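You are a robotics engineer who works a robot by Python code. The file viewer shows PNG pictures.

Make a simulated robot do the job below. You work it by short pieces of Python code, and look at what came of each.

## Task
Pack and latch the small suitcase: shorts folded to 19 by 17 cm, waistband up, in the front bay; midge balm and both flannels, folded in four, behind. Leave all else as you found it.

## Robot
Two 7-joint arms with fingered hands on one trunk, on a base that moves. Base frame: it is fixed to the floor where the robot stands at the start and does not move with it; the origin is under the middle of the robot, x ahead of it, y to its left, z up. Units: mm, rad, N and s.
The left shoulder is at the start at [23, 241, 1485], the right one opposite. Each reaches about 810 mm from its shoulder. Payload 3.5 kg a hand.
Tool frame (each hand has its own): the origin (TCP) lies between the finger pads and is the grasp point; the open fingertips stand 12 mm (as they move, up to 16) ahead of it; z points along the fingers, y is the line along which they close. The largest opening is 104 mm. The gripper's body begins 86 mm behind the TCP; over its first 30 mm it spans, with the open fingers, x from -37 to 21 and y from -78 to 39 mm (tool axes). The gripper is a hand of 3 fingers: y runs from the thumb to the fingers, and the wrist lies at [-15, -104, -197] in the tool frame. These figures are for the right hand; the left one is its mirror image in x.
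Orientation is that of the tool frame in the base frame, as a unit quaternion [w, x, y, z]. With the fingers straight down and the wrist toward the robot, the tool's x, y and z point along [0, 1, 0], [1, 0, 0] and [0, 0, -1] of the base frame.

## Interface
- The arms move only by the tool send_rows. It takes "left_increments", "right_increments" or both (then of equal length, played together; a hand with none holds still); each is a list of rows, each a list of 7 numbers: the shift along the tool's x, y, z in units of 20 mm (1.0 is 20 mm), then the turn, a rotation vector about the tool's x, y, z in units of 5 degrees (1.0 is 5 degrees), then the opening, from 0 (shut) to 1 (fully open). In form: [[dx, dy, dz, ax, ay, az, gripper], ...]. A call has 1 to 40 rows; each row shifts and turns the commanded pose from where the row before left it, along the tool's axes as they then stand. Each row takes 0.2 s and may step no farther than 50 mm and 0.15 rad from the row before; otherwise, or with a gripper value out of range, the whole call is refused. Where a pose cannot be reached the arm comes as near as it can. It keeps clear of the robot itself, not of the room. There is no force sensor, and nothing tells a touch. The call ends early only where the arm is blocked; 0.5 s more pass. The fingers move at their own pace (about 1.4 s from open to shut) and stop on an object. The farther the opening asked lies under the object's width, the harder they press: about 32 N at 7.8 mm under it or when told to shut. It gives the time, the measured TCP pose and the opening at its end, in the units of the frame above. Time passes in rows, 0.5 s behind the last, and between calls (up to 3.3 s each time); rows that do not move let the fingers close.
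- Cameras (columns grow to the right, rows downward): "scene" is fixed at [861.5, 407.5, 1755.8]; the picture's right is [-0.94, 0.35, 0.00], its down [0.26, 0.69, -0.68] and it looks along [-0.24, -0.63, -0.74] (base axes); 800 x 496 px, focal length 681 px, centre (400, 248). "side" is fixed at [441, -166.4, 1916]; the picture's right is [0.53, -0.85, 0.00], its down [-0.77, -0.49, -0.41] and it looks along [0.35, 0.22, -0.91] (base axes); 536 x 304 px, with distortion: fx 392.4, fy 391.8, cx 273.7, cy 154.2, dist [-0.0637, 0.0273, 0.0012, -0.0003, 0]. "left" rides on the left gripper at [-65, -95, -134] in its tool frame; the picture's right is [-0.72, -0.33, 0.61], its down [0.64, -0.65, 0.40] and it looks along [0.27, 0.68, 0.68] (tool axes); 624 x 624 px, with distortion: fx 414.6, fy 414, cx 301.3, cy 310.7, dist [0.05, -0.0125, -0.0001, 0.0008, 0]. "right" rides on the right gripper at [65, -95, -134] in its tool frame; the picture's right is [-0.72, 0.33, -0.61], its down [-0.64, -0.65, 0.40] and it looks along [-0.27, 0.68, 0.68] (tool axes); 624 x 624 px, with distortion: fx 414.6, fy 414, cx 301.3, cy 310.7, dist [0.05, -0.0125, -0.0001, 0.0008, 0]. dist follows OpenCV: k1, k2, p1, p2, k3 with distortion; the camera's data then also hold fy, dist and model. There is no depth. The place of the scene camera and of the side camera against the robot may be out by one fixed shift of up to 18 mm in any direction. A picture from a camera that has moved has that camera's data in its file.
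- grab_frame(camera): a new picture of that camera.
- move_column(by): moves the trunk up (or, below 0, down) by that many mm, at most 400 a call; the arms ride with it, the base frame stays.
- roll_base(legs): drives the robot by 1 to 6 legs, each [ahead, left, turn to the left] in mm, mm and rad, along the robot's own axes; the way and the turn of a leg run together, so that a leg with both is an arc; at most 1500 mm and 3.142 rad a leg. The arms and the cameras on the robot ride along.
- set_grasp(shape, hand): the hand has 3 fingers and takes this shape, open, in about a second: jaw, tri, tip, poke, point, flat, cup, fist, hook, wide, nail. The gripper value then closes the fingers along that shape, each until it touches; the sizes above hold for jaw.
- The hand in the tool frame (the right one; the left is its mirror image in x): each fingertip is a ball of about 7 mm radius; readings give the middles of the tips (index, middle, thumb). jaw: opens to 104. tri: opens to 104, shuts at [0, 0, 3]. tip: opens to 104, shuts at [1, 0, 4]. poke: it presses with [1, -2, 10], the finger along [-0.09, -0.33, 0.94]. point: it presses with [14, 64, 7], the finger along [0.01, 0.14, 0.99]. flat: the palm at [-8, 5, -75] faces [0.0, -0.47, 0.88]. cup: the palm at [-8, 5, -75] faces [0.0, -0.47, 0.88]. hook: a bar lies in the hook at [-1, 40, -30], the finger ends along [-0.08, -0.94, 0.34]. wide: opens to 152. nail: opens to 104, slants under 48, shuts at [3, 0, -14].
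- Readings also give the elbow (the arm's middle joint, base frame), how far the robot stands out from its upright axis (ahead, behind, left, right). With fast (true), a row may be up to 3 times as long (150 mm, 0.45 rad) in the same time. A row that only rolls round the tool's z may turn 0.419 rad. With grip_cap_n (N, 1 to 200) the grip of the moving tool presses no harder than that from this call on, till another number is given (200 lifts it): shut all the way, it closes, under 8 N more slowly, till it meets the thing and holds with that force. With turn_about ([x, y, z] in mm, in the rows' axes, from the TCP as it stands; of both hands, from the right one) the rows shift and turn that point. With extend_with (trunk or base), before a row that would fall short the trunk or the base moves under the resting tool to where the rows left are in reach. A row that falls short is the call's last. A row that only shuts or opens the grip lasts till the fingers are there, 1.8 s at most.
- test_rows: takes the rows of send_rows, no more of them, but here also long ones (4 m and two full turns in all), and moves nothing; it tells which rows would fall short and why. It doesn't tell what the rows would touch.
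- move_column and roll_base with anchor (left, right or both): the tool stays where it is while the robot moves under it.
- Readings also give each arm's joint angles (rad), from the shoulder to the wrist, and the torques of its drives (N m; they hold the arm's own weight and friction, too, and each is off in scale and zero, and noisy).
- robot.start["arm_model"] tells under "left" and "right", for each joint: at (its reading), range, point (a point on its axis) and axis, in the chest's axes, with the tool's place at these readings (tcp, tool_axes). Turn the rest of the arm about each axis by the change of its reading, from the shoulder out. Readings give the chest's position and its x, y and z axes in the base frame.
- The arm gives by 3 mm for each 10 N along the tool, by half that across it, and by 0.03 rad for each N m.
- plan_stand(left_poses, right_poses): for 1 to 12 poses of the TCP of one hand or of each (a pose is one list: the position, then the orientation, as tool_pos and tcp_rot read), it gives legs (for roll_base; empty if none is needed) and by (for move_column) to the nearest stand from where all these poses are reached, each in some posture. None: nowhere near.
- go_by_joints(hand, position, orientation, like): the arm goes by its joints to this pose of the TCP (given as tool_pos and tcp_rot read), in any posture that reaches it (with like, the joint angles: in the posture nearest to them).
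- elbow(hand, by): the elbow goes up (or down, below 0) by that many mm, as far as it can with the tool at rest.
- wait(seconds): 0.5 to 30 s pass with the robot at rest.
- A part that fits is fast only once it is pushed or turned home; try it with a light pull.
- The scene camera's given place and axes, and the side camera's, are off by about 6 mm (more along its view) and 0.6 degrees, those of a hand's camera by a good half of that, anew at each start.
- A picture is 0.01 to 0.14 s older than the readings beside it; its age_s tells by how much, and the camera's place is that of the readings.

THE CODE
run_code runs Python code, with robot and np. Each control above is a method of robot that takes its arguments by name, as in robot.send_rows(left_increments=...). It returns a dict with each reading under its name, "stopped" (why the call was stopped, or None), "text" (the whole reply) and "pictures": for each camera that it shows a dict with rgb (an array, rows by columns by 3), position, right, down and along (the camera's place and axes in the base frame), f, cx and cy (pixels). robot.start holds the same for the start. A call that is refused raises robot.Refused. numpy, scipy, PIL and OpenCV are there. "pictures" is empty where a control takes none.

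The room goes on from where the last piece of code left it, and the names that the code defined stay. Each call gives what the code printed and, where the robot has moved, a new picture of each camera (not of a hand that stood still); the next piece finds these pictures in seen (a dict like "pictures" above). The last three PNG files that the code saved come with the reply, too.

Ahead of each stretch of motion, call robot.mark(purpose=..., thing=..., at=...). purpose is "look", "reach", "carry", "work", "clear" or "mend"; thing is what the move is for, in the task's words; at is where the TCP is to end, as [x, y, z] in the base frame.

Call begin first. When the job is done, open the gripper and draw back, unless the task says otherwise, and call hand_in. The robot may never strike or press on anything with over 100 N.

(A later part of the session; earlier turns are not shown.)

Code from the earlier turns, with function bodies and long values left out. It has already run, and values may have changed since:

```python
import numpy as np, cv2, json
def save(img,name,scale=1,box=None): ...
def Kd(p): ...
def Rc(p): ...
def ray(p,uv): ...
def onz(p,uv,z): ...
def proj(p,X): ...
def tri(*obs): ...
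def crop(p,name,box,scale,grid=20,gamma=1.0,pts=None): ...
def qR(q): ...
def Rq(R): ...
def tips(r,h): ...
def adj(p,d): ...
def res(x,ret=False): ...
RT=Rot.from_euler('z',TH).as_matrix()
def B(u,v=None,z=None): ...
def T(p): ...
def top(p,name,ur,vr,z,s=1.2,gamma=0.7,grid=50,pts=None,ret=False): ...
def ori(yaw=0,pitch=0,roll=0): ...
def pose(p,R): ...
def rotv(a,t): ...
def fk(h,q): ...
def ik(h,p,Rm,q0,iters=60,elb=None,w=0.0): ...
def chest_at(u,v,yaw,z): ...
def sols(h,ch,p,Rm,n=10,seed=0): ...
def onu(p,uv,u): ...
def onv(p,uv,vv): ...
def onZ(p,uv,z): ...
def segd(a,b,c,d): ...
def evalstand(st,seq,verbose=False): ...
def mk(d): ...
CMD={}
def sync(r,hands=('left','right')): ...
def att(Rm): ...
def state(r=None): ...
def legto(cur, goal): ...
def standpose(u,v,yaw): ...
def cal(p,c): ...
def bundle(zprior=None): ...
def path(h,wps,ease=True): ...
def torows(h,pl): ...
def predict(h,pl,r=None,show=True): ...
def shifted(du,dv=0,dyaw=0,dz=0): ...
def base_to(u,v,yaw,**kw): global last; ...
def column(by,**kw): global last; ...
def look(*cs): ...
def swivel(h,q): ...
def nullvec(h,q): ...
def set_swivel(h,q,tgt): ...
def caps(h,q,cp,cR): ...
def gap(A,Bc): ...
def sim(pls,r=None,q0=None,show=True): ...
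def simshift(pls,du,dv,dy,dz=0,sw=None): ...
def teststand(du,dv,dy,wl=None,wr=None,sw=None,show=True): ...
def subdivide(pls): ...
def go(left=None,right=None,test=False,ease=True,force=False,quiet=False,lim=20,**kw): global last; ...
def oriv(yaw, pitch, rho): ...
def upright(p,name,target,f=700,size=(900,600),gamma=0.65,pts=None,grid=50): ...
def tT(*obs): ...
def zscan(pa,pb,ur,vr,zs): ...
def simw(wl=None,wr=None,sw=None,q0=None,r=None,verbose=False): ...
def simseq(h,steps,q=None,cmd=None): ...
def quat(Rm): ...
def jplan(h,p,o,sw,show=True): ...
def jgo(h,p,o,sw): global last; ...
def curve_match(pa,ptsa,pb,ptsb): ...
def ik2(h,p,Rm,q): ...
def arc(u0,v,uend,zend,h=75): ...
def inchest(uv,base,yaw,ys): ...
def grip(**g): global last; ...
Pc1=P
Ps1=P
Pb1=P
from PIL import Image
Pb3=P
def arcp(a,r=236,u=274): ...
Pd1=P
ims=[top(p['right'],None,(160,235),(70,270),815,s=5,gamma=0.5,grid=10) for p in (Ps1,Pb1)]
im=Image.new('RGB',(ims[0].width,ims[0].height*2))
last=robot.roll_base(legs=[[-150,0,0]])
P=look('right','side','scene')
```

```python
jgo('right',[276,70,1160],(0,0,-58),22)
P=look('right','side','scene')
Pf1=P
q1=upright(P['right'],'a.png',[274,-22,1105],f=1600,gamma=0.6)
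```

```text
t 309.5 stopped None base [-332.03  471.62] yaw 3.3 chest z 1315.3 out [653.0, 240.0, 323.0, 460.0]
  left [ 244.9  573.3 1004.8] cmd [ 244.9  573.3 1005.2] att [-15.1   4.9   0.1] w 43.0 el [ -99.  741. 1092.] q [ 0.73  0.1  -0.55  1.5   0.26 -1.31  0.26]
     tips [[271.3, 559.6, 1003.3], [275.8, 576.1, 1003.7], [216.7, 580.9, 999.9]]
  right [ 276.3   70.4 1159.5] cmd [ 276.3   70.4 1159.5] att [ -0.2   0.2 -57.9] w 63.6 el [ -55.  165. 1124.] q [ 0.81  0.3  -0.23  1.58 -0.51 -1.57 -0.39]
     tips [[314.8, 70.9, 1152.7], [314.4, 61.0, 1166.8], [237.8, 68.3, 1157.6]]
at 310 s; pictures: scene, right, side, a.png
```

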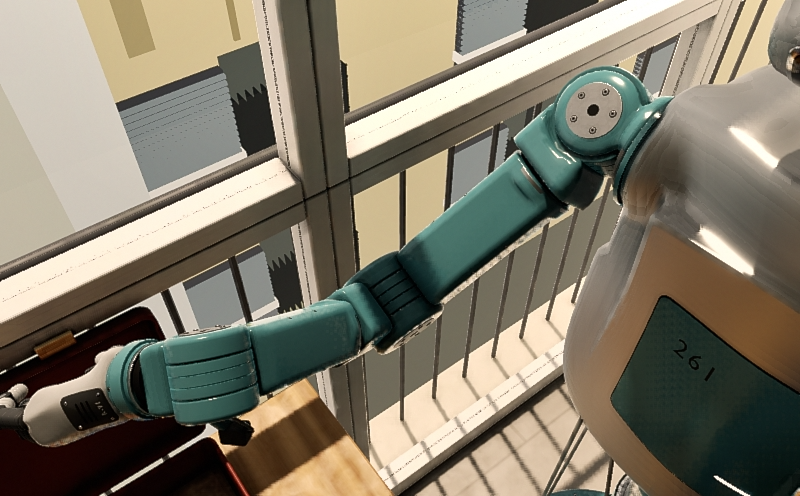

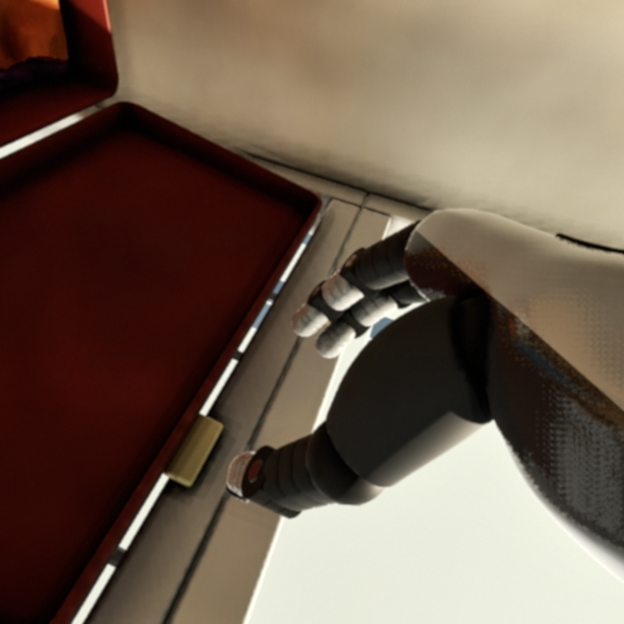

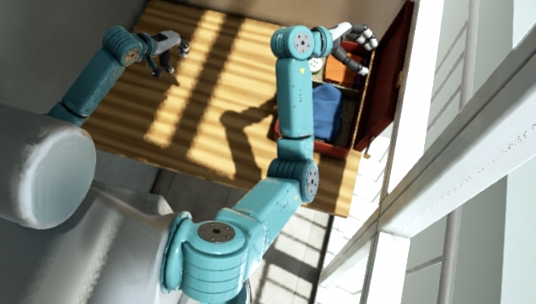

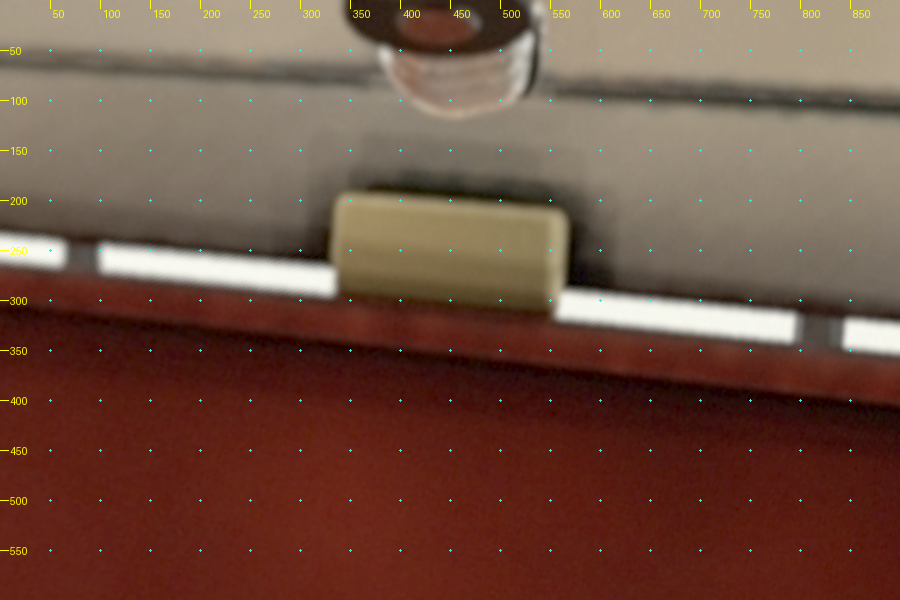

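```python
sc=Pf1['scene']; sd=Pf1['side']
print('near top',tT((sc,(70,330.5)),(q1,(566,210))))
print('far top',tT((sc,(33.5,348)),(q1,(336,192))))
print('near bot',tT((sc,(76,342)),(q1,(553,318))))
print('far bot',tT((sc,(41.5,359.5)),(q1,(335,297))))
def line2(*obs):
    A=[];b=[]
    for p,uv in obs:
        o,d=ray(p,uv);o=T(o)[1:];d=(d@RT)[1:];d=d/np.linalg.norm(d);n=np.array([-d[1],d[0]]);A.append(n);b.append(n@o)
    A=np.array(A);b=np.array(b);x=np.linalg.lstsq(A,b,rcond=None)[0];return x.round(1),(A@x-b).round(1)
print('transom low edge',line2((q1,(650,291)),(sc,(80,332))))
print('transom groove',line2((q1,(650,90)),(sc,(60,319))))
print('tab top edge',line2((q1,(450,199)),(sc,(50,338.5))))
print('tab bottom edge',line2((q1,(450,308)),(sc,(58,351))))
print('rim outer',line2((q1,(650,330)),(sc,(80,346))))
print('rim inner',line2((q1,(650,365)),(sc,(80,351))))
crop(sc,'a.png',(10,290,130,380),8,gamma=0.45,grid=10)
upright(Pf1['right'],'b.png',[274,-22,1110],f=2800,gamma=0.6)
upright(Pf1['right'],'c.png',[540,-22,1100],f=2000,gamma=0.5)
```

```text
near top (array([ 253.9,  -21.9, 1122.1]), array([0.1, 0.1]))
far top (array([ 294. ,  -21.9, 1122.5]), array([0.8, 0.8]))
near bot (array([ 254.6,  -18.2, 1104.8]), array([0.1, 0.1]))
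far bot (array([ 293.3,  -18. , 1104.8]), array([0.3, 0.3]))
transom low edge (array([ -25.1, 1109.1]), array([0., 0.]))
transom groove (array([ -25.3, 1141.8]), array([0., 0.]))
tab top edge (array([ -24.8, 1121.8]), array([0., 0.]))
tab bottom edge (array([ -18.5, 1104.6]), array([-0., -0.]))
rim outer (array([  -7.5, 1107.8]), array([ 0., -0.]))
rim inner (array([  -5.2, 1103. ]), array([0., 0.]))
at 310 s; pictures: a.png, b.png, c.png
```

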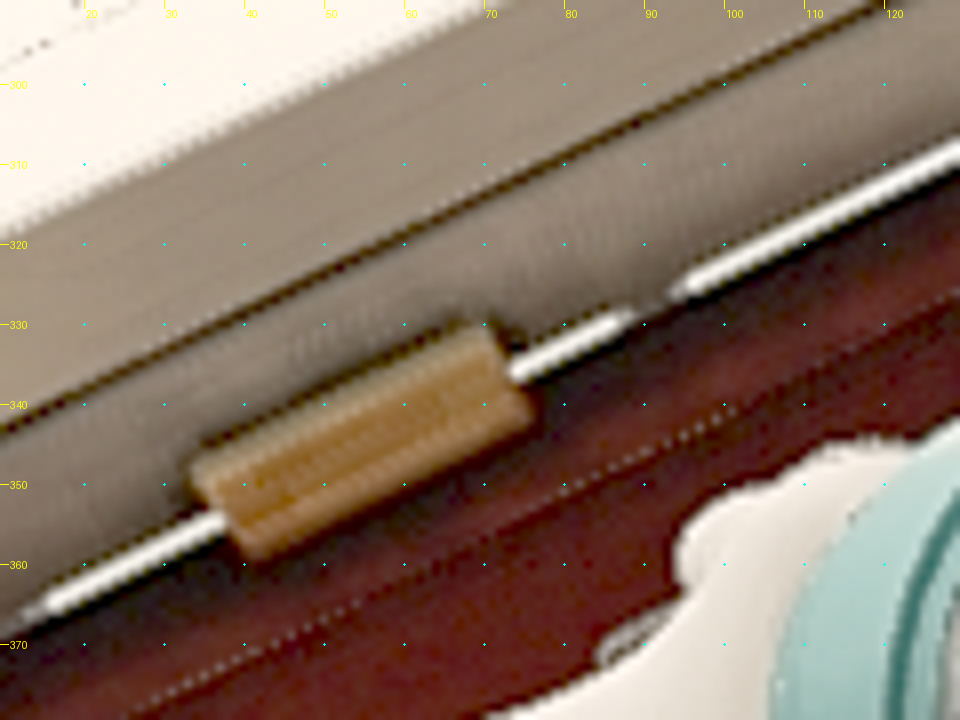

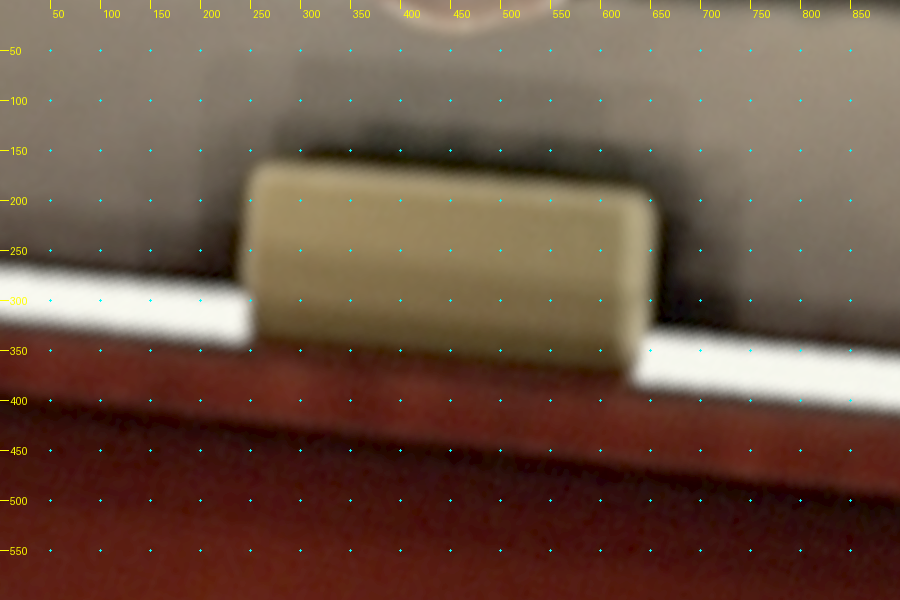

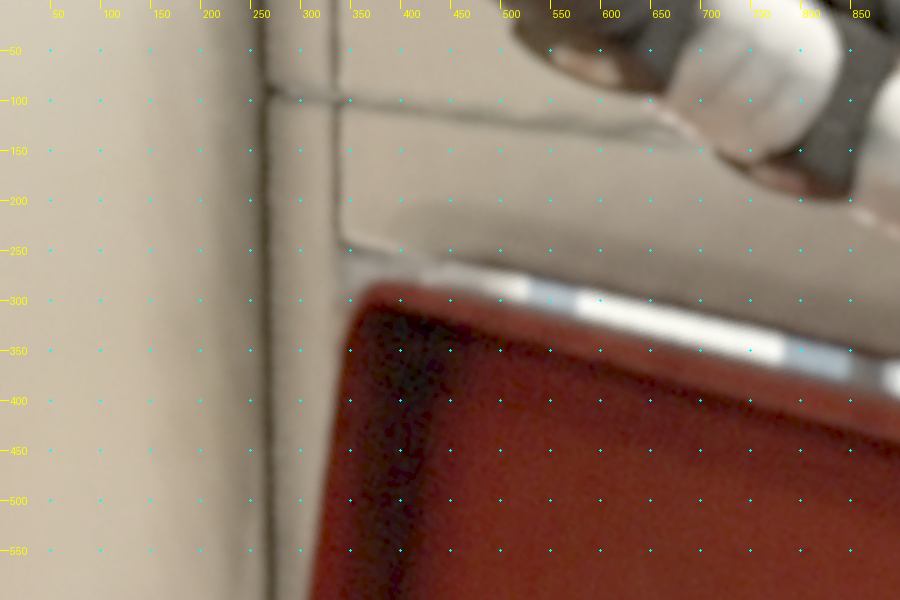

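```python
last=robot.set_grasp(shape='tip',hand='right'); sync(last,['right']); state()
print(last['text'][-1500:])
print(CMD['right'][2])
```

```text
t 310.4 stopped None base [-332.03  471.62] yaw 3.3 chest z 1315.3 out [649.0, 240.0, 323.0, 452.0]
  left [ 244.9  573.2 1004.8] cmd [ 244.9  573.3 1005.2] att [-15.1   4.9   0.1] w 43.0 el [ -99.  741. 1092.] q [ 0.73  0.1  -0.55  1.5   0.26 -1.31  0.26]
     tips [[271.2, 559.5, 1003.3], [275.8, 576.0, 1003.7], [216.7, 580.8, 999.9]]
  right [ 276.3   70.3 1159.4] cmd [ 276.3   70.3 1159.4] att [ -0.2   0.2 -57.8] w 92.7 el [ -55.  165. 1124.] q [ 0.81  0.3  -0.23  1.58 -0.51 -1.57 -0.39]
     tips [[333.5, 68.1, 1158.2], [272.2, 103.8, 1191.5], [217.4, 68.9, 1158.0]]
time: 310.4
left_tool_pos: [869.0, 422.1, 1004.8]
left_tcp_rot: [0.029, 0.698, 0.715, 0.031]
left_width: 43.0
left_shape: jaw
left_fingertips: [[-6.3, 28.8, 3.9], [10.8, 28.9, 3.6], [0.0, -29.5, 2.4]]
left_joint angles: [0.731, 0.103, -0.548, 1.496, 0.26, -1.307, 0.26]
left_joint torques: [12.61, -1.17, 2.2, 4.35, -0.03, 0.68, 0.09]
left_elbow: [491.7, 484.9, 1092.2]
right_tool_pos: [1041.9, -51.1, 1159.4]
right_tcp_rot: [0.388, 0.526, 0.7, -0.289]
right_width: 92.7
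right_shape: tip
right_fingertips: [[0.1, 57.3, 2.4], [-9.4, -4.1, -45.4], [0.1, -58.9, 2.0]]
right_joint angles: [0.815, 0.304, -0.232, 1.576, -0.508, -1.573, -0.393]
right_joint torques: [11.86, 2.34, 2.03, 4.41, -0.55, 0.57, 0.08]
right_elbow: [697.0, -54.7, 1123.7]
trunk travel left (down, up): [-411.0, 343.0]
robot x, y, heading: [344.7, 160.9, 0.346]
stands out: [649.0, 240.0, 323.0, 452.0]
chest position: [363.2, 167.8, 1315.3]
chest axes: [[0.9389, 0.3395, -0.0564], [-0.3401, 0.9404, 0.0], [0.053, 0.0192, 0.9984]]
0.6
at 310 s; pictures: scene, right, side
```

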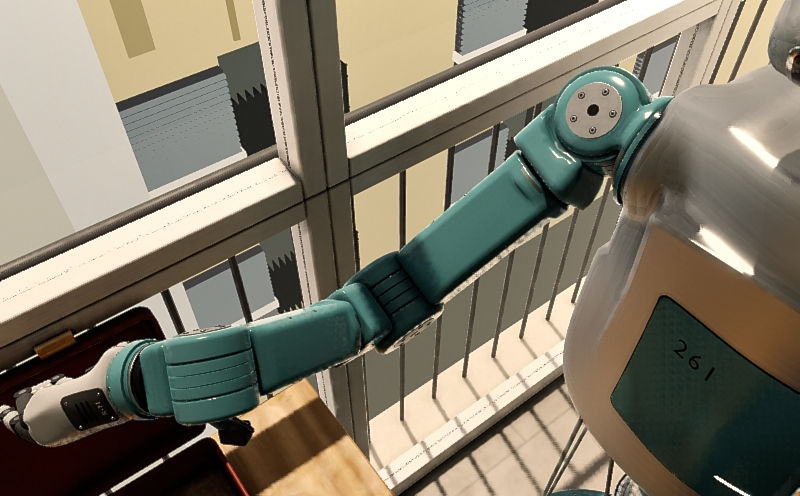

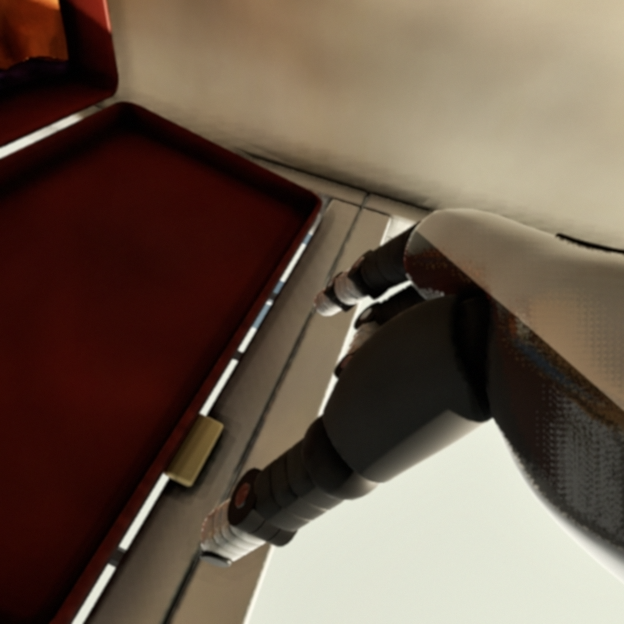

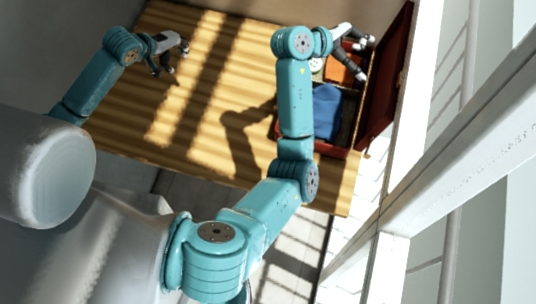

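```python
CMD['right'][2]=1.0
go(right=[(7,[274,-2,1125],(0,0,-52),0.54)],lim=-30)
if last['right_width']>60: grip(right=0.54)
print(last['right_fingertips'],last['right_width'],np.round(tips(last,'right'),1))
P=look('right','side','scene')
Pf2=P
q2=upright(P['right'],'a.png',[274,-22,1112],f=1500,gamma=0.6,pts=tips(last,'right')[[0,2]])
crop(P['scene'],'b.png',(0,280,140,400),7,gamma=0.45,grid=10,pts=proj(P['scene'],B(tips(last,'right')[[0,2]])))
```

```text
t 312.5 stopped None base [-332.03  471.62] yaw 3.3 chest z 1315.3 out [646.0, 240.0, 323.0, 525.0]
  left [ 244.9  573.3 1004.8] cmd [ 244.9  573.3 1005.2] att [-15.1   4.9   0.1] w 43.0 el [ -99.  741. 1092.] q [ 0.73  0.1  -0.55  1.5   0.26 -1.31  0.26]
     tips [[271.3, 559.6, 1003.3], [275.8, 576.1, 1003.7], [216.7, 580.9, 999.9]]
  right [ 273.    -2.7 1125.7] cmd [ 274.   -2. 1125.] att [  0.   -0.3 -52.4] w 59.6 el [ -71.  130. 1118.] q [ 0.74  0.41 -0.07  1.53 -0.34 -1.43 -0.41]
     tips [[307.4, -5.8, 1123.6], [269.4, 29.1, 1162.3], [233.6, -5.3, 1123.2]]
[[-0.4, 34.4, 3.6], [-9.5, -3.8, -47.5], [0.6, -39.3, 3.7]] 59.6 [[1093.4 -115.3 1123.6]
 [1047.   -92.6 1162.3]
 [1022.5 -135.7 1123.2]]
at 313 s; pictures: scene, right, side, a.png, b.png
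```

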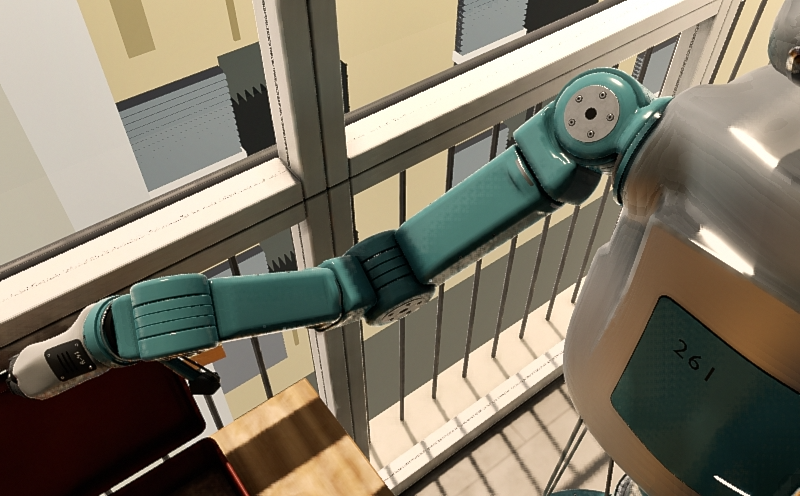

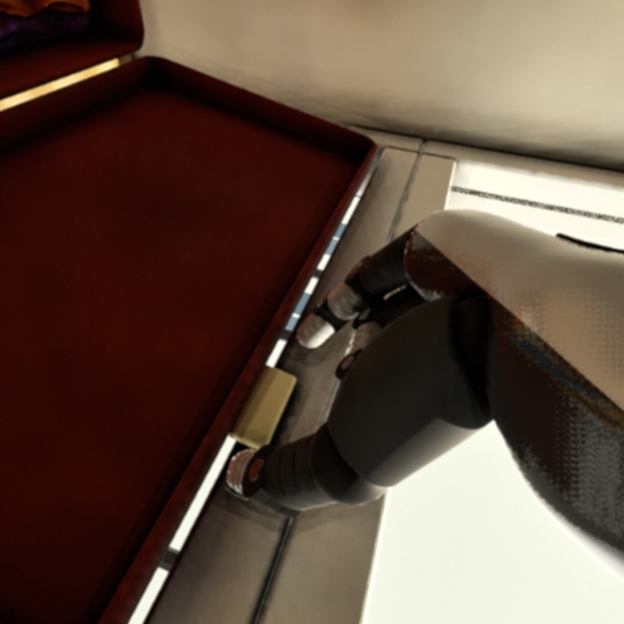

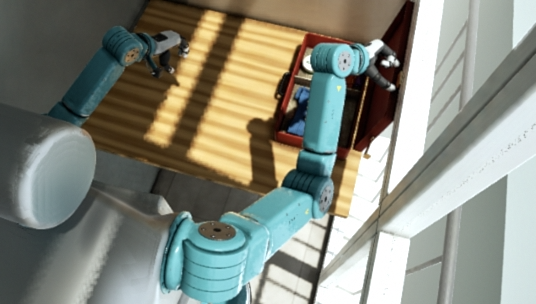

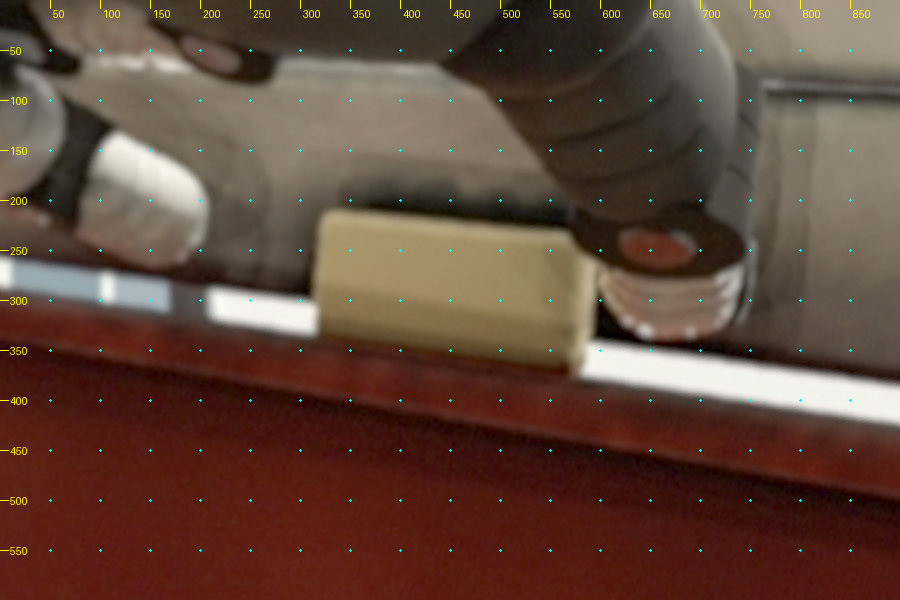

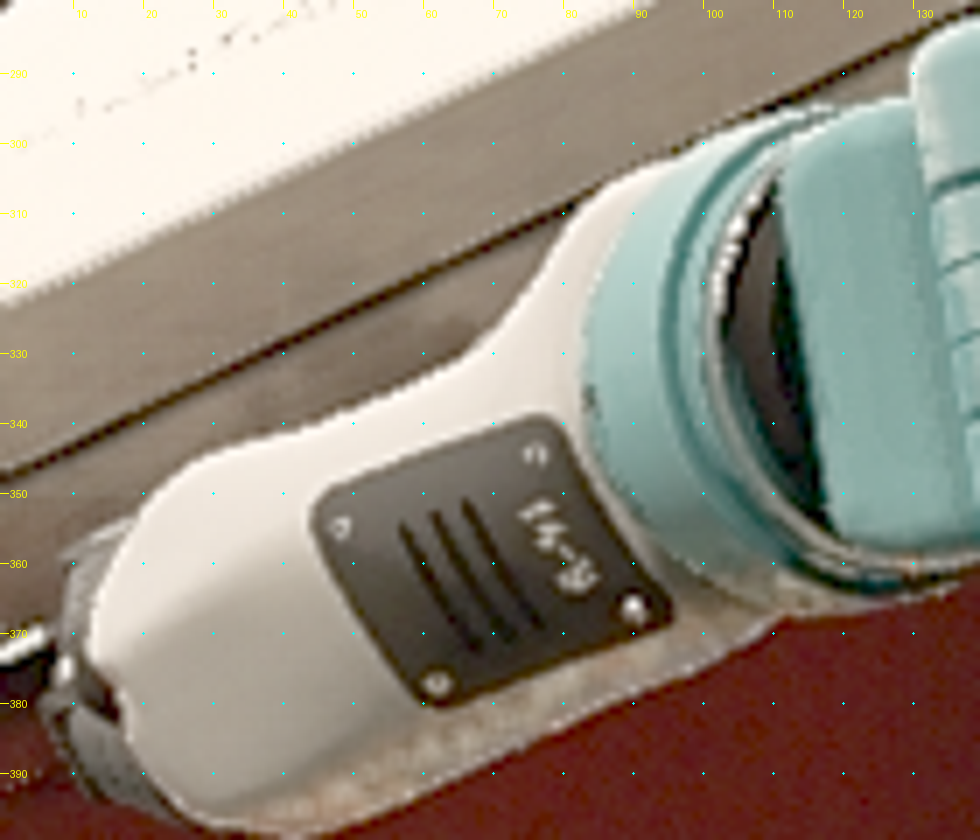

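```python
tp=T(tips(last,'right'))
q2=upright(Pf2['right'],'a.png',[274,-22,1112],f=1500,gamma=0.6,pts=np.r_[tp[[0,2]],[[254,-21.9,1122.1],[294,-21.9,1122.5],[254.6,-18.2,1104.8],[293.3,-18,1104.8]]])
print('near top',tT((q2,(594,233)),(q1,(566,210))))
print('far top',tT((q2,(320,211)),(q1,(336,192))))
print('near bot',tT((q2,(578,374)),(q1,(553,318))))
print('far bot',tT((q2,(319,337)),(q1,(335,297))))
scb=Pf1['scene']
print('near bot',tT((q2,(578,374)),(scb,(76,342))),'far bot',tT((q2,(319,337)),(scb,(41.5,359.5))),'far top',tT((q2,(320,211)),(scb,(33.5,348))))
print('transom low edge',line2((q2,(700,348)),(scb,(80,332))),'groove',line2((q2,(850,91)),(scb,(60,319))), line2((q2,(850,91)),(q1,(650,90))))
# scene camera against the robot: wrist disc etc.
print(T(Pf2['right']['position']),T(Pf1['right']['position']))
```

```text
near top (array([ 254.6,  -24.8, 1122. ]), array([0.5, 0.5]))
far top (array([ 294.9,  -22.1, 1122.2]), array([0.1, 0.1]))
near bot (array([ 257.1,  -26.5, 1102.7]), array([0.3, 0.3]))
far bot (array([ 295.4,  -21.9, 1103.8]), array([0.4, 0.4]))
near bot (array([ 254.1,  -18.6, 1105.1]), array([0.7, 0.7])) far bot (array([ 292.8,  -18. , 1105.3]), array([0.2, 0.2])) far top (array([ 293.8,  -21.6, 1122.8]), array([0.7, 0.7]))
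transom low edge (array([ -25. , 1109.2]), array([ 0., -0.])) groove (array([ -25.4, 1141.8]), array([0., 0.])) (array([ -25.9, 1141.7]), array([0., 0.]))
[ 176.71  147.34 1157.23] [ 180.39  221.84 1177.27]
at 313 s; pictures: a.png
```

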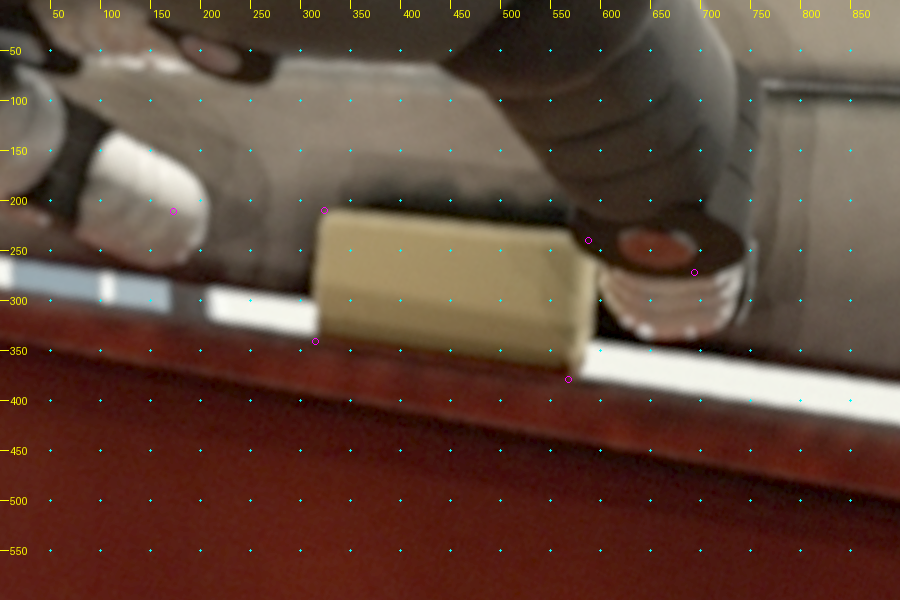

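```python
go(right=[(4,[275,-15.5,1115.8],(0,0,-52),0.5)],lim=-40)
grip(right=0.15,grip_cap_n=8)
if last['right_width']>42: grip(right=0.15)
state(); print(last['right_fingertips'],last['right_joint torques'])
P=look('right')
Pf3=P
q3=upright(P['right'],'a.png',[274,-22,1112],f=1800,gamma=0.6,pts=T(tips(last,'right'))[[0,2]])
```

```text
t 313.9 stopped None base [-332.03  471.62] yaw 3.3 chest z 1316.3 out [646.0, 240.0, 323.0, 537.0]
  left [ 244.9  573.7 1004.7] cmd [ 244.9  573.3 1005.2] att [-15.1   4.9   0.1] w 43.0 el [ -99.  741. 1092.] q [ 0.73  0.1  -0.55  1.5   0.26 -1.31  0.26]
     tips [[271.3, 560.0, 1003.2], [275.8, 576.5, 1003.6], [216.7, 581.3, 999.8]]
  right [ 274.7  -13.  1117.3] cmd [ 275.   -15.5 1115.8] att [ -0.1  -0.2 -52.3] w 50.3 el [ -76.  123. 1115.] q [ 0.73  0.43 -0.06  1.51 -0.32 -1.39 -0.41]
     tips [[306.6, -15.8, 1114.6], [271.1, 18.8, 1153.9], [242.2, -14.4, 1114.9]]
t 314.8 None {'right': 33.7}
t 314.8 stopped None base [-331.93  471.59] yaw 3.3 chest z 1316.3 out [646.0, 240.0, 323.0, 536.0]
  left [ 245.   573.4 1004.7] cmd [ 244.9  573.3 1005.2] att [-15.1   4.9   0.1] w 43.0 el [ -99.  741. 1092.] q [ 0.73  0.1  -0.55  1.5   0.26 -1.31  0.26]
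     tips [[271.3, 559.8, 1003.2], [275.9, 576.3, 1003.6], [216.8, 581.1, 999.8]]
  right [ 274.8  -12.9 1117.1] cmd [ 275.   -15.5 1115.8] att [  0.   -0.1 -52.2] w 33.7 el [ -76.  123. 1115.] q [ 0.73  0.43 -0.06  1.51 -0.32 -1.39 -0.41]
     tips [[296.9, -16.0, 1114.7], [270.5, 20.0, 1154.0], [248.4, -14.8, 1115.1]]
[[-0.1, 22.1, 3.9], [-9.0, -4.3, -48.6], [0.4, -26.4, 2.8]] [10.96, 6.13, 3.0, 3.97, -0.9, 0.45, -0.03]
at 315 s; pictures: scene, right, side, a.png
```

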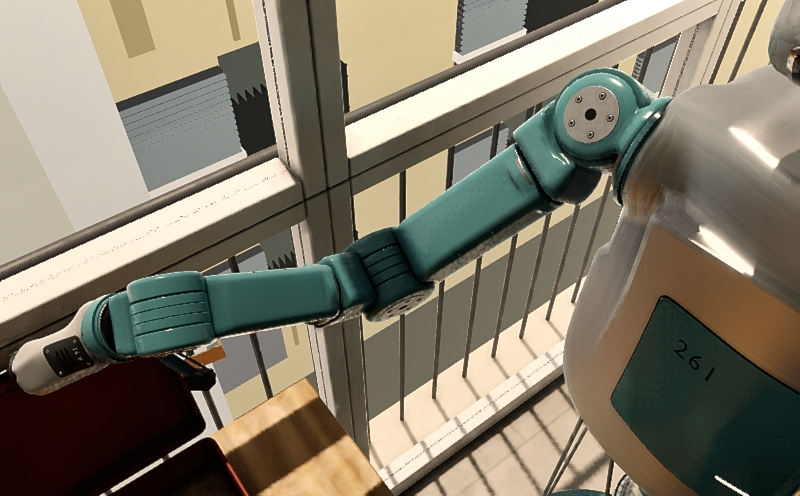

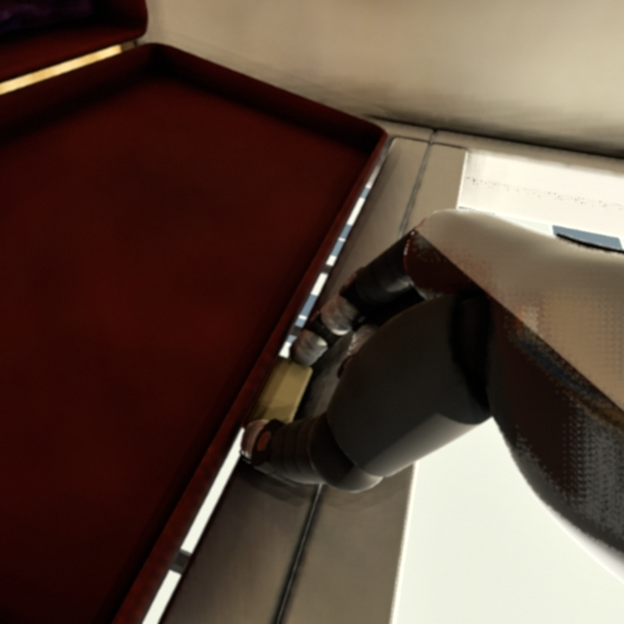

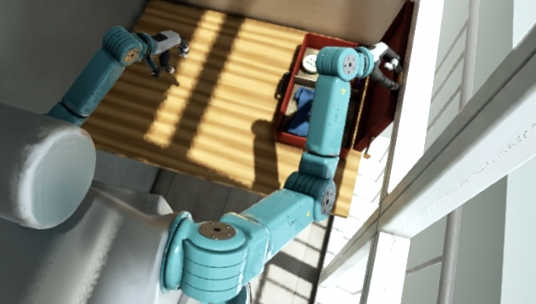

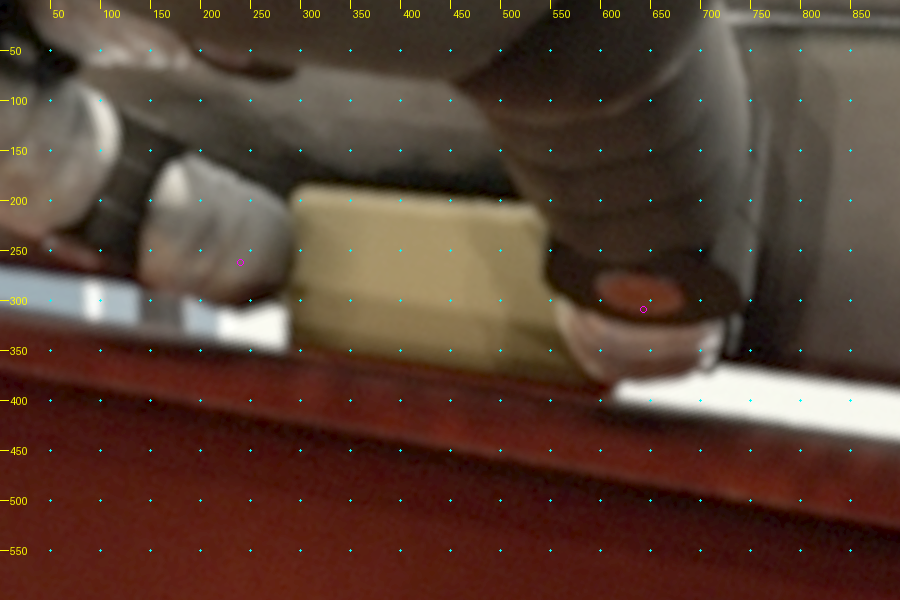

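```python
HV,HZ=36.3,880.5
def lidp(a,roll,r=240.,u=275.):
    zt=ori(0,0,roll)[:,2]@RT
    return np.array([u,HV+r*np.cos(np.radians(a)),HZ+r*np.sin(np.radians(a))])-3.4*zt+[0,0.3,-1.0]
robot.mark(purpose='work',thing='suitcase lid',at=B(lidp(2,-60)).tolist())
print(lidp(102.4,-52))
go(right=[(3,lidp(99.5,-53),(0,0,-53),0.15),(4,lidp(92,-56),(0,0,-56),0.15)],lim=-40)
print(last['right_fingertips'],last['right_joint torques'])
P=look('right')
q4=upright(P['right'],'a.png',T(np.array(last['right_tool_pos'])),f=1200,gamma=0.6)
```

```text
[ 275.    -12.26 1115.99]
t 316.8 stopped None base [-332.03  471.62] yaw 3.3 chest z 1316.3 out [646.0, 240.0, 323.0, 490.0]
  left [ 244.9  573.2 1004.8] cmd [ 244.9  573.3 1005.2] att [-15.1   4.9   0.1] w 43.0 el [ -99.  741. 1092.] q [ 0.73  0.1  -0.55  1.5   0.26 -1.31  0.26]
     tips [[271.2, 559.5, 1003.3], [275.8, 576.0, 1003.7], [216.7, 580.8, 999.9]]
  right [ 275.8   30.4 1122.8] cmd [ 275.    31.  1121.3] att [  0.2  -0.2 -56.1] w 17.5 el [ -72.  144. 1109.] q [ 0.73  0.36 -0.15  1.55 -0.44 -1.45 -0.38]
     tips [[288.3, 28.8, 1120.4], [271.5, 65.4, 1157.1], [261.6, 28.9, 1121.6]]
[[1.0, 12.5, 2.7], [-8.9, -4.3, -48.2], [0.2, -14.2, 1.9]] [11.95, 3.34, 2.25, 4.57, -0.45, 0.57, 0.04]
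at 317 s; pictures: scene, right, side, a.png
```

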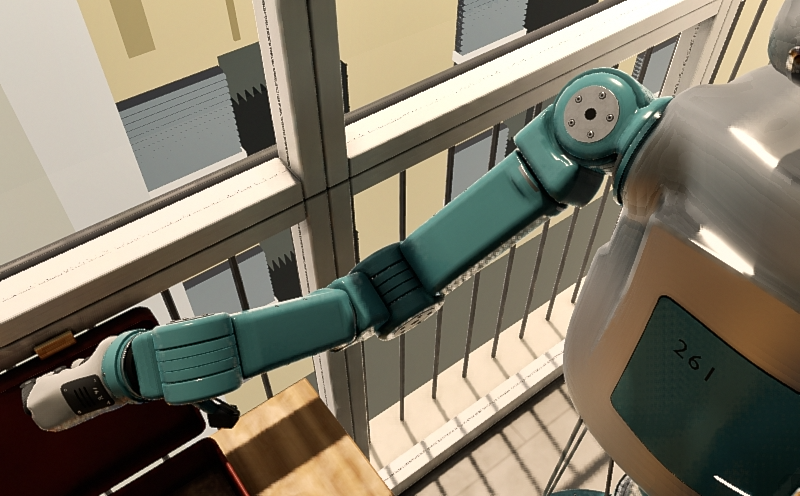

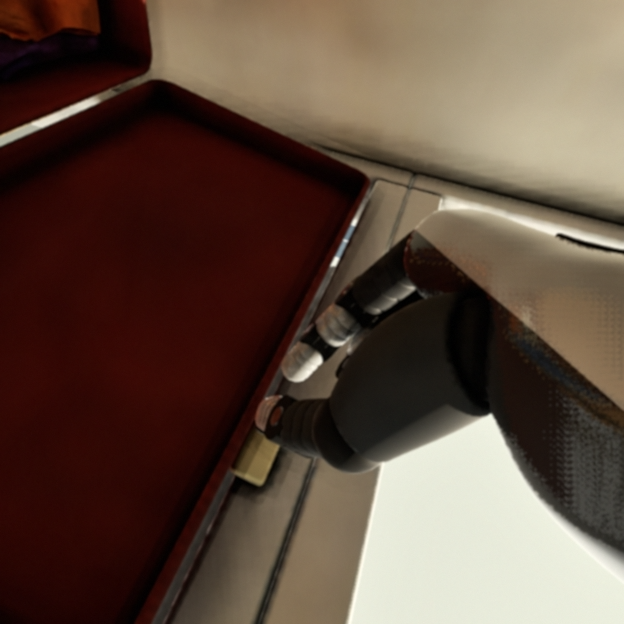

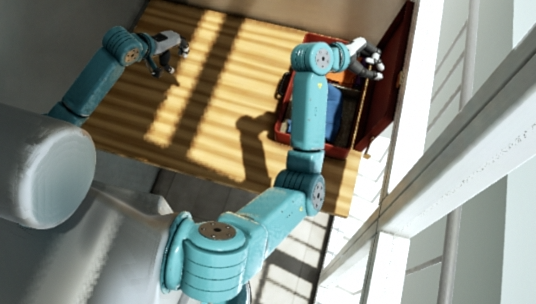

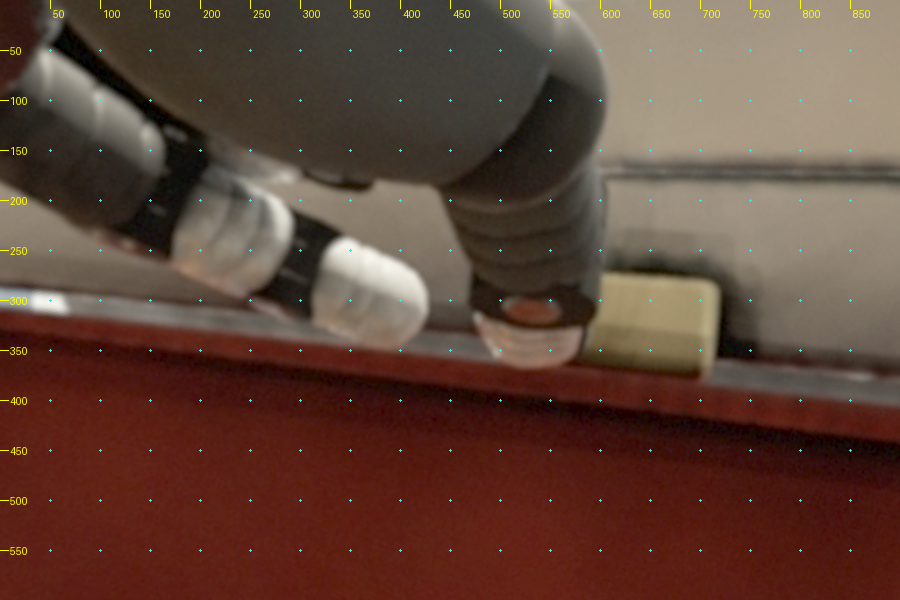

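```python
robot.mark(purpose='mend',thing='suitcase lid',at=B(lidp(101.8,-54,236.3)).tolist())
t0=np.array(last['right_joint torques'])
go(right=[(3,lidp(98,-54,244),(0,0,-54),0.15),(2,lidp(101.7,-54,242.5),(0,0,-54),0.15),(3,lidp(101.7,-54,236.3),(0,0,-54),0.15)],lim=-40)
print(last['right_fingertips'],np.array(last['right_joint torques'])-t0)
def polar(h='right'):
    tp=T(tips(last,h))[[0,2]]; return [(round(float(np.hypot(p[1]-HV,p[2]-HZ)),1),round(float(np.degrees(np.arctan2(p[2]-HZ,p[1]-HV))),1)) for p in tp]
print(polar())
P=look('right')
q5=upright(P['right'],'a.png',[274,-18,1112],f=1800,gamma=0.6)
```

```text
t 318.7 stopped None base [-332.03  471.62] yaw 3.3 chest z 1316.3 out [646.0, 240.0, 324.0, 528.0]
  left [ 244.7  573.6 1004.8] cmd [ 244.9  573.3 1005.2] att [-15.1   5.    0.1] w 43.0 el [ -99.  741. 1092.] q [ 0.73  0.1  -0.55  1.5   0.26 -1.31  0.26]
     tips [[271.1, 560.0, 1003.4], [275.6, 576.5, 1003.8], [216.5, 581.2, 999.8]]
  right [ 276.1   -5.5 1115. ] cmd [ 275.    -8.6 1112.9] att [  0.1  -0.1 -54.4] w 15.4 el [ -79.  125. 1115.] q [ 0.72  0.41 -0.09  1.51 -0.36 -1.39 -0.4 ]
     tips [[291.7, -8.7, 1111.8], [272.5, 27.4, 1149.7], [261.2, -7.8, 1113.1]]
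[[0.7, 15.6, 4.4], [-9.0, -3.6, -47.0], [0.3, -14.9, 2.9]] [-2.13  1.52  0.66 -0.99 -0.28 -0.3   0.03]
[(235.7, 101.0), (236.7, 100.7)]
at 319 s; pictures: scene, right, side, a.png
```

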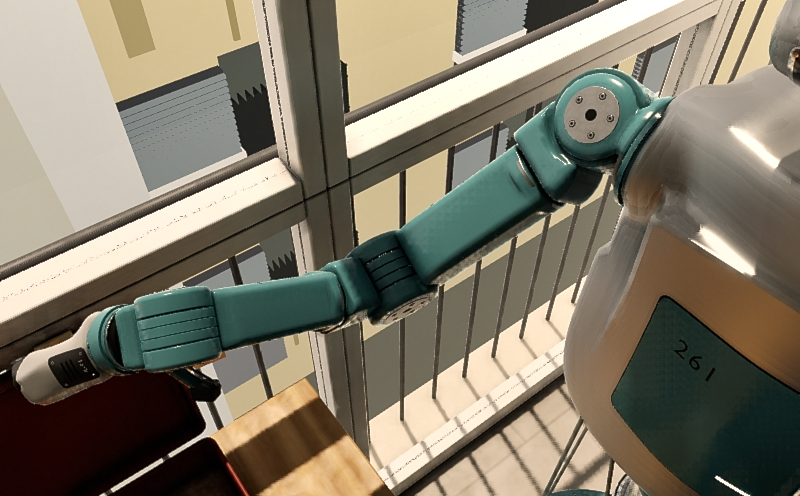

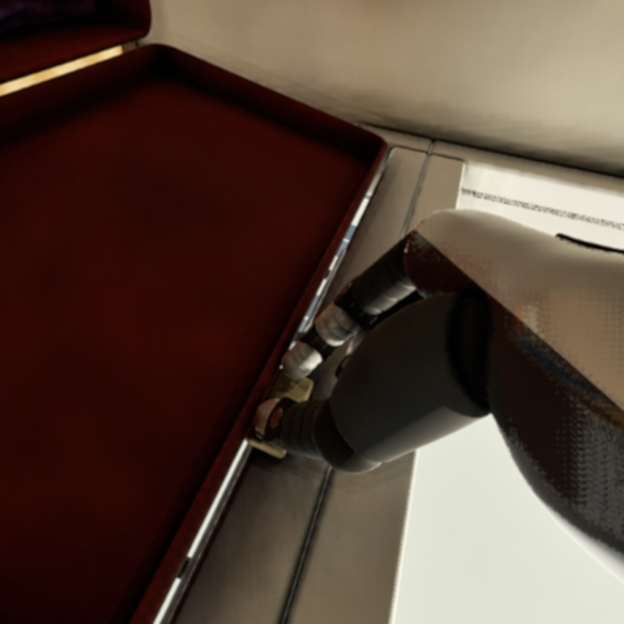

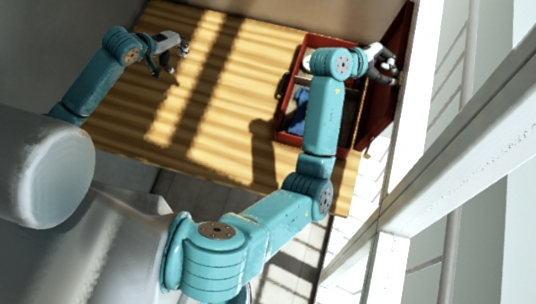

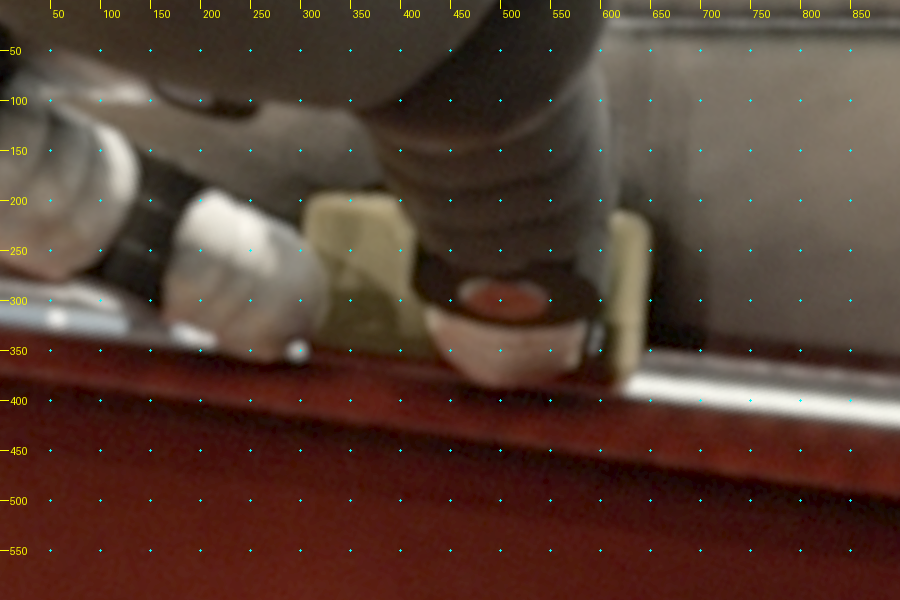

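```python
robot.mark(purpose='work',thing='suitcase lid',at=B(lidp(0,-60)).tolist())
go(right=[(2,lidp(101.0,-54,234.6),(0,0,-54),0.15),(3,lidp(96,-52,234.4),(0,0,-52),0.15),(3,lidp(89,-50,234.6),(0,0,-50),0.15)],lim=-40)
print(last['right_fingertips'],np.array(last['right_joint torques'])-t0,polar())
P=look('right')
q6=upright(P['right'],'a.png',T(np.array(last['right_tool_pos'])),f=1200,gamma=0.6)
```

```text
t 320.6 stopped None base [-332.03  471.62] yaw 3.3 chest z 1316.3 out [646.0, 240.0, 323.0, 481.0]
  left [ 244.5  573.5 1004.9] cmd [ 244.9  573.3 1005.2] att [-15.1   5.    0.1] w 43.0 el [ -99.  741. 1092.] q [ 0.73  0.1  -0.55  1.5   0.26 -1.31  0.26]
     tips [[270.9, 559.8, 1003.5], [275.5, 576.3, 1003.9], [216.4, 581.1, 999.9]]
  right [ 274.5   41.6 1118.9] cmd [ 275.    43.3 1116.2] att [  0.4   0.2 -50.6] w 16.4 el [ -68.  151. 1112.] q [ 0.74  0.34 -0.11  1.56 -0.38 -1.48 -0.38]
     tips [[289.6, 39.1, 1115.7], [270.6, 72.2, 1155.7], [258.5, 39.6, 1117.4]]
[[0.8, 15.0, 4.1], [-9.0, -3.6, -47.0], [-0.1, -16.1, 2.4]] [-2.99 -1.74 -0.44 -1.15  0.76 -0.62  0.13] [(235.2, 89.3), (236.9, 89.2)]
at 321 s; pictures: scene, right, side, a.png
```

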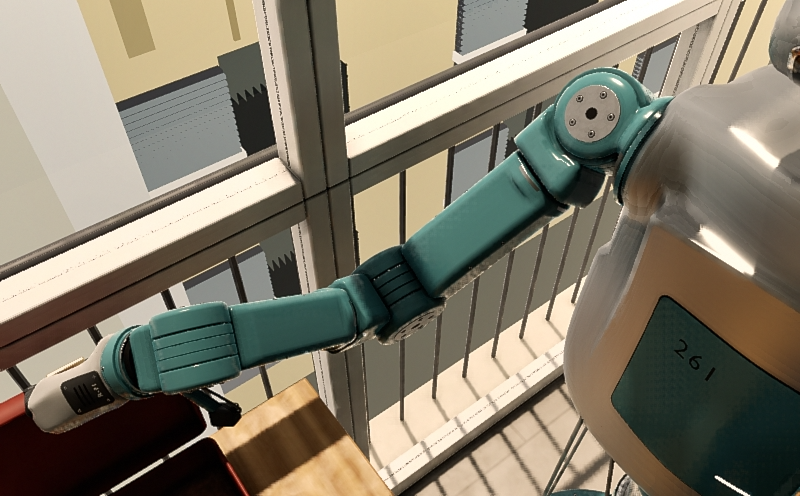

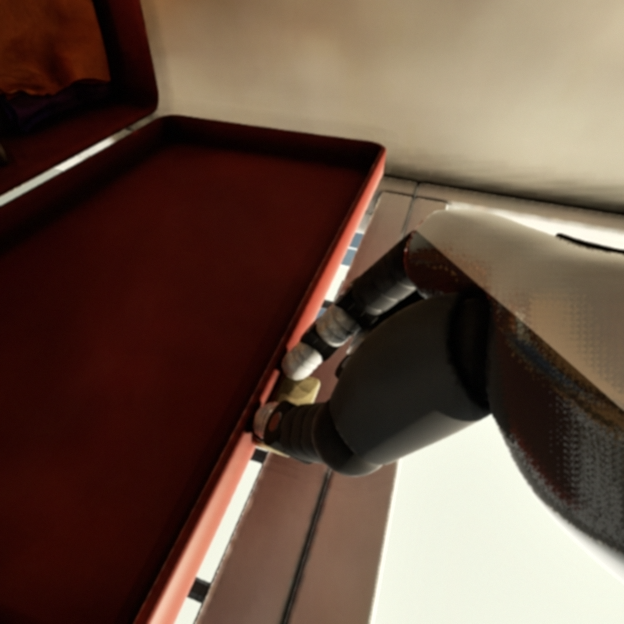

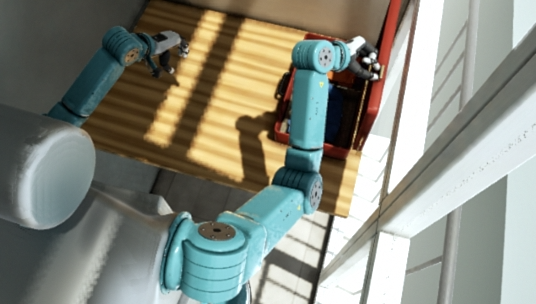

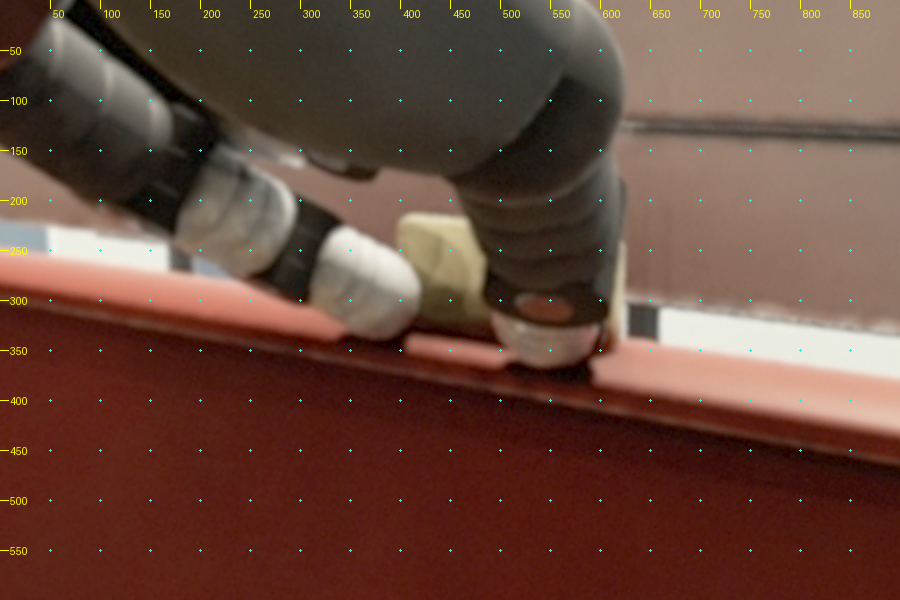

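```python
wr=[(3,lidp(80,-50,234.8),(0,0,-50),0.15),(2,lidp(72,-51,235),(0,0,-51),0.15),(2,lidp(63,-52,235.5),(0,0,-52),0.15),(3,lidp(54,-54,236.3),(0,0,-54),0.15)]
wr2=[(2,lidp(a,r,237),(0,0,r),0.15) for a,r in ((45,-55),(36,-56),(27,-57),(18,-58),(9,-58),(0,-58),(-4,-58))]
go(right=wr+wr2,test=True)
go(right=wr,lim=-40)
print(last['right_fingertips'],np.array(last['right_joint torques'])-t0,polar())
P=look('right')
q7=upright(P['right'],'a.png',T(np.array(last['right_tool_pos'])),f=1200,gamma=0.6)
```

```text
right hand would fall short: row 23, 24 (row 23: the arm is stretched; short by 9.0 mm and 0.0 rad; the last pose is in reach with the trunk moved by -100.0 mm; with extend_with the robot looks for a place from which the rows are in reach)
 sim {'wall': 410.0, 'win': 52.0, 'back': 310.0, 'gap': 53.0, 'mg': -0.16, 'low': 860.0}
    right end el [ -43.  345. 1158.] wr [163. 430. 988.] [ 0.96 -0.27 -0.63  0.08 -0.92 -1.11  0.79] swivel -155.0
t 323.1 stopped None base [-332.03  471.62] yaw 3.3 chest z 1316.5 out [646.0, 240.0, 323.0, 349.0]
  left [ 244.7  573.5 1004.9] cmd [ 244.9  573.3 1005.2] att [-15.1   5.    0.1] w 43.0 el [ -99.  741. 1092.] q [ 0.73  0.1  -0.55  1.49  0.26 -1.31  0.26]
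     tips [[271.1, 559.9, 1003.5], [275.6, 576.4, 1003.9], [216.5, 581.1, 999.9]]
  right [ 275.3  179.2 1074.6] cmd [ 275.   178.2 1072.7] att [  0.2  -0.4 -54.3] w 14.9 el [ -63.  203. 1108.] q [ 0.77  0.18 -0.47  1.46 -0.56 -1.61 -0.08]
     tips [[290.3, 176.4, 1071.4], [271.9, 212.1, 1109.4], [260.5, 176.9, 1071.7]]
[[0.8, 15.0, 4.1], [-9.0, -3.6, -47.0], [1.1, -14.8, 3.6]] [-2.23 -2.31  0.49 -1.09  0.04 -0.53  0.08] [(236.8, 53.7), (237.3, 53.7)]
at 323 s; pictures: scene, right, side, a.png
```

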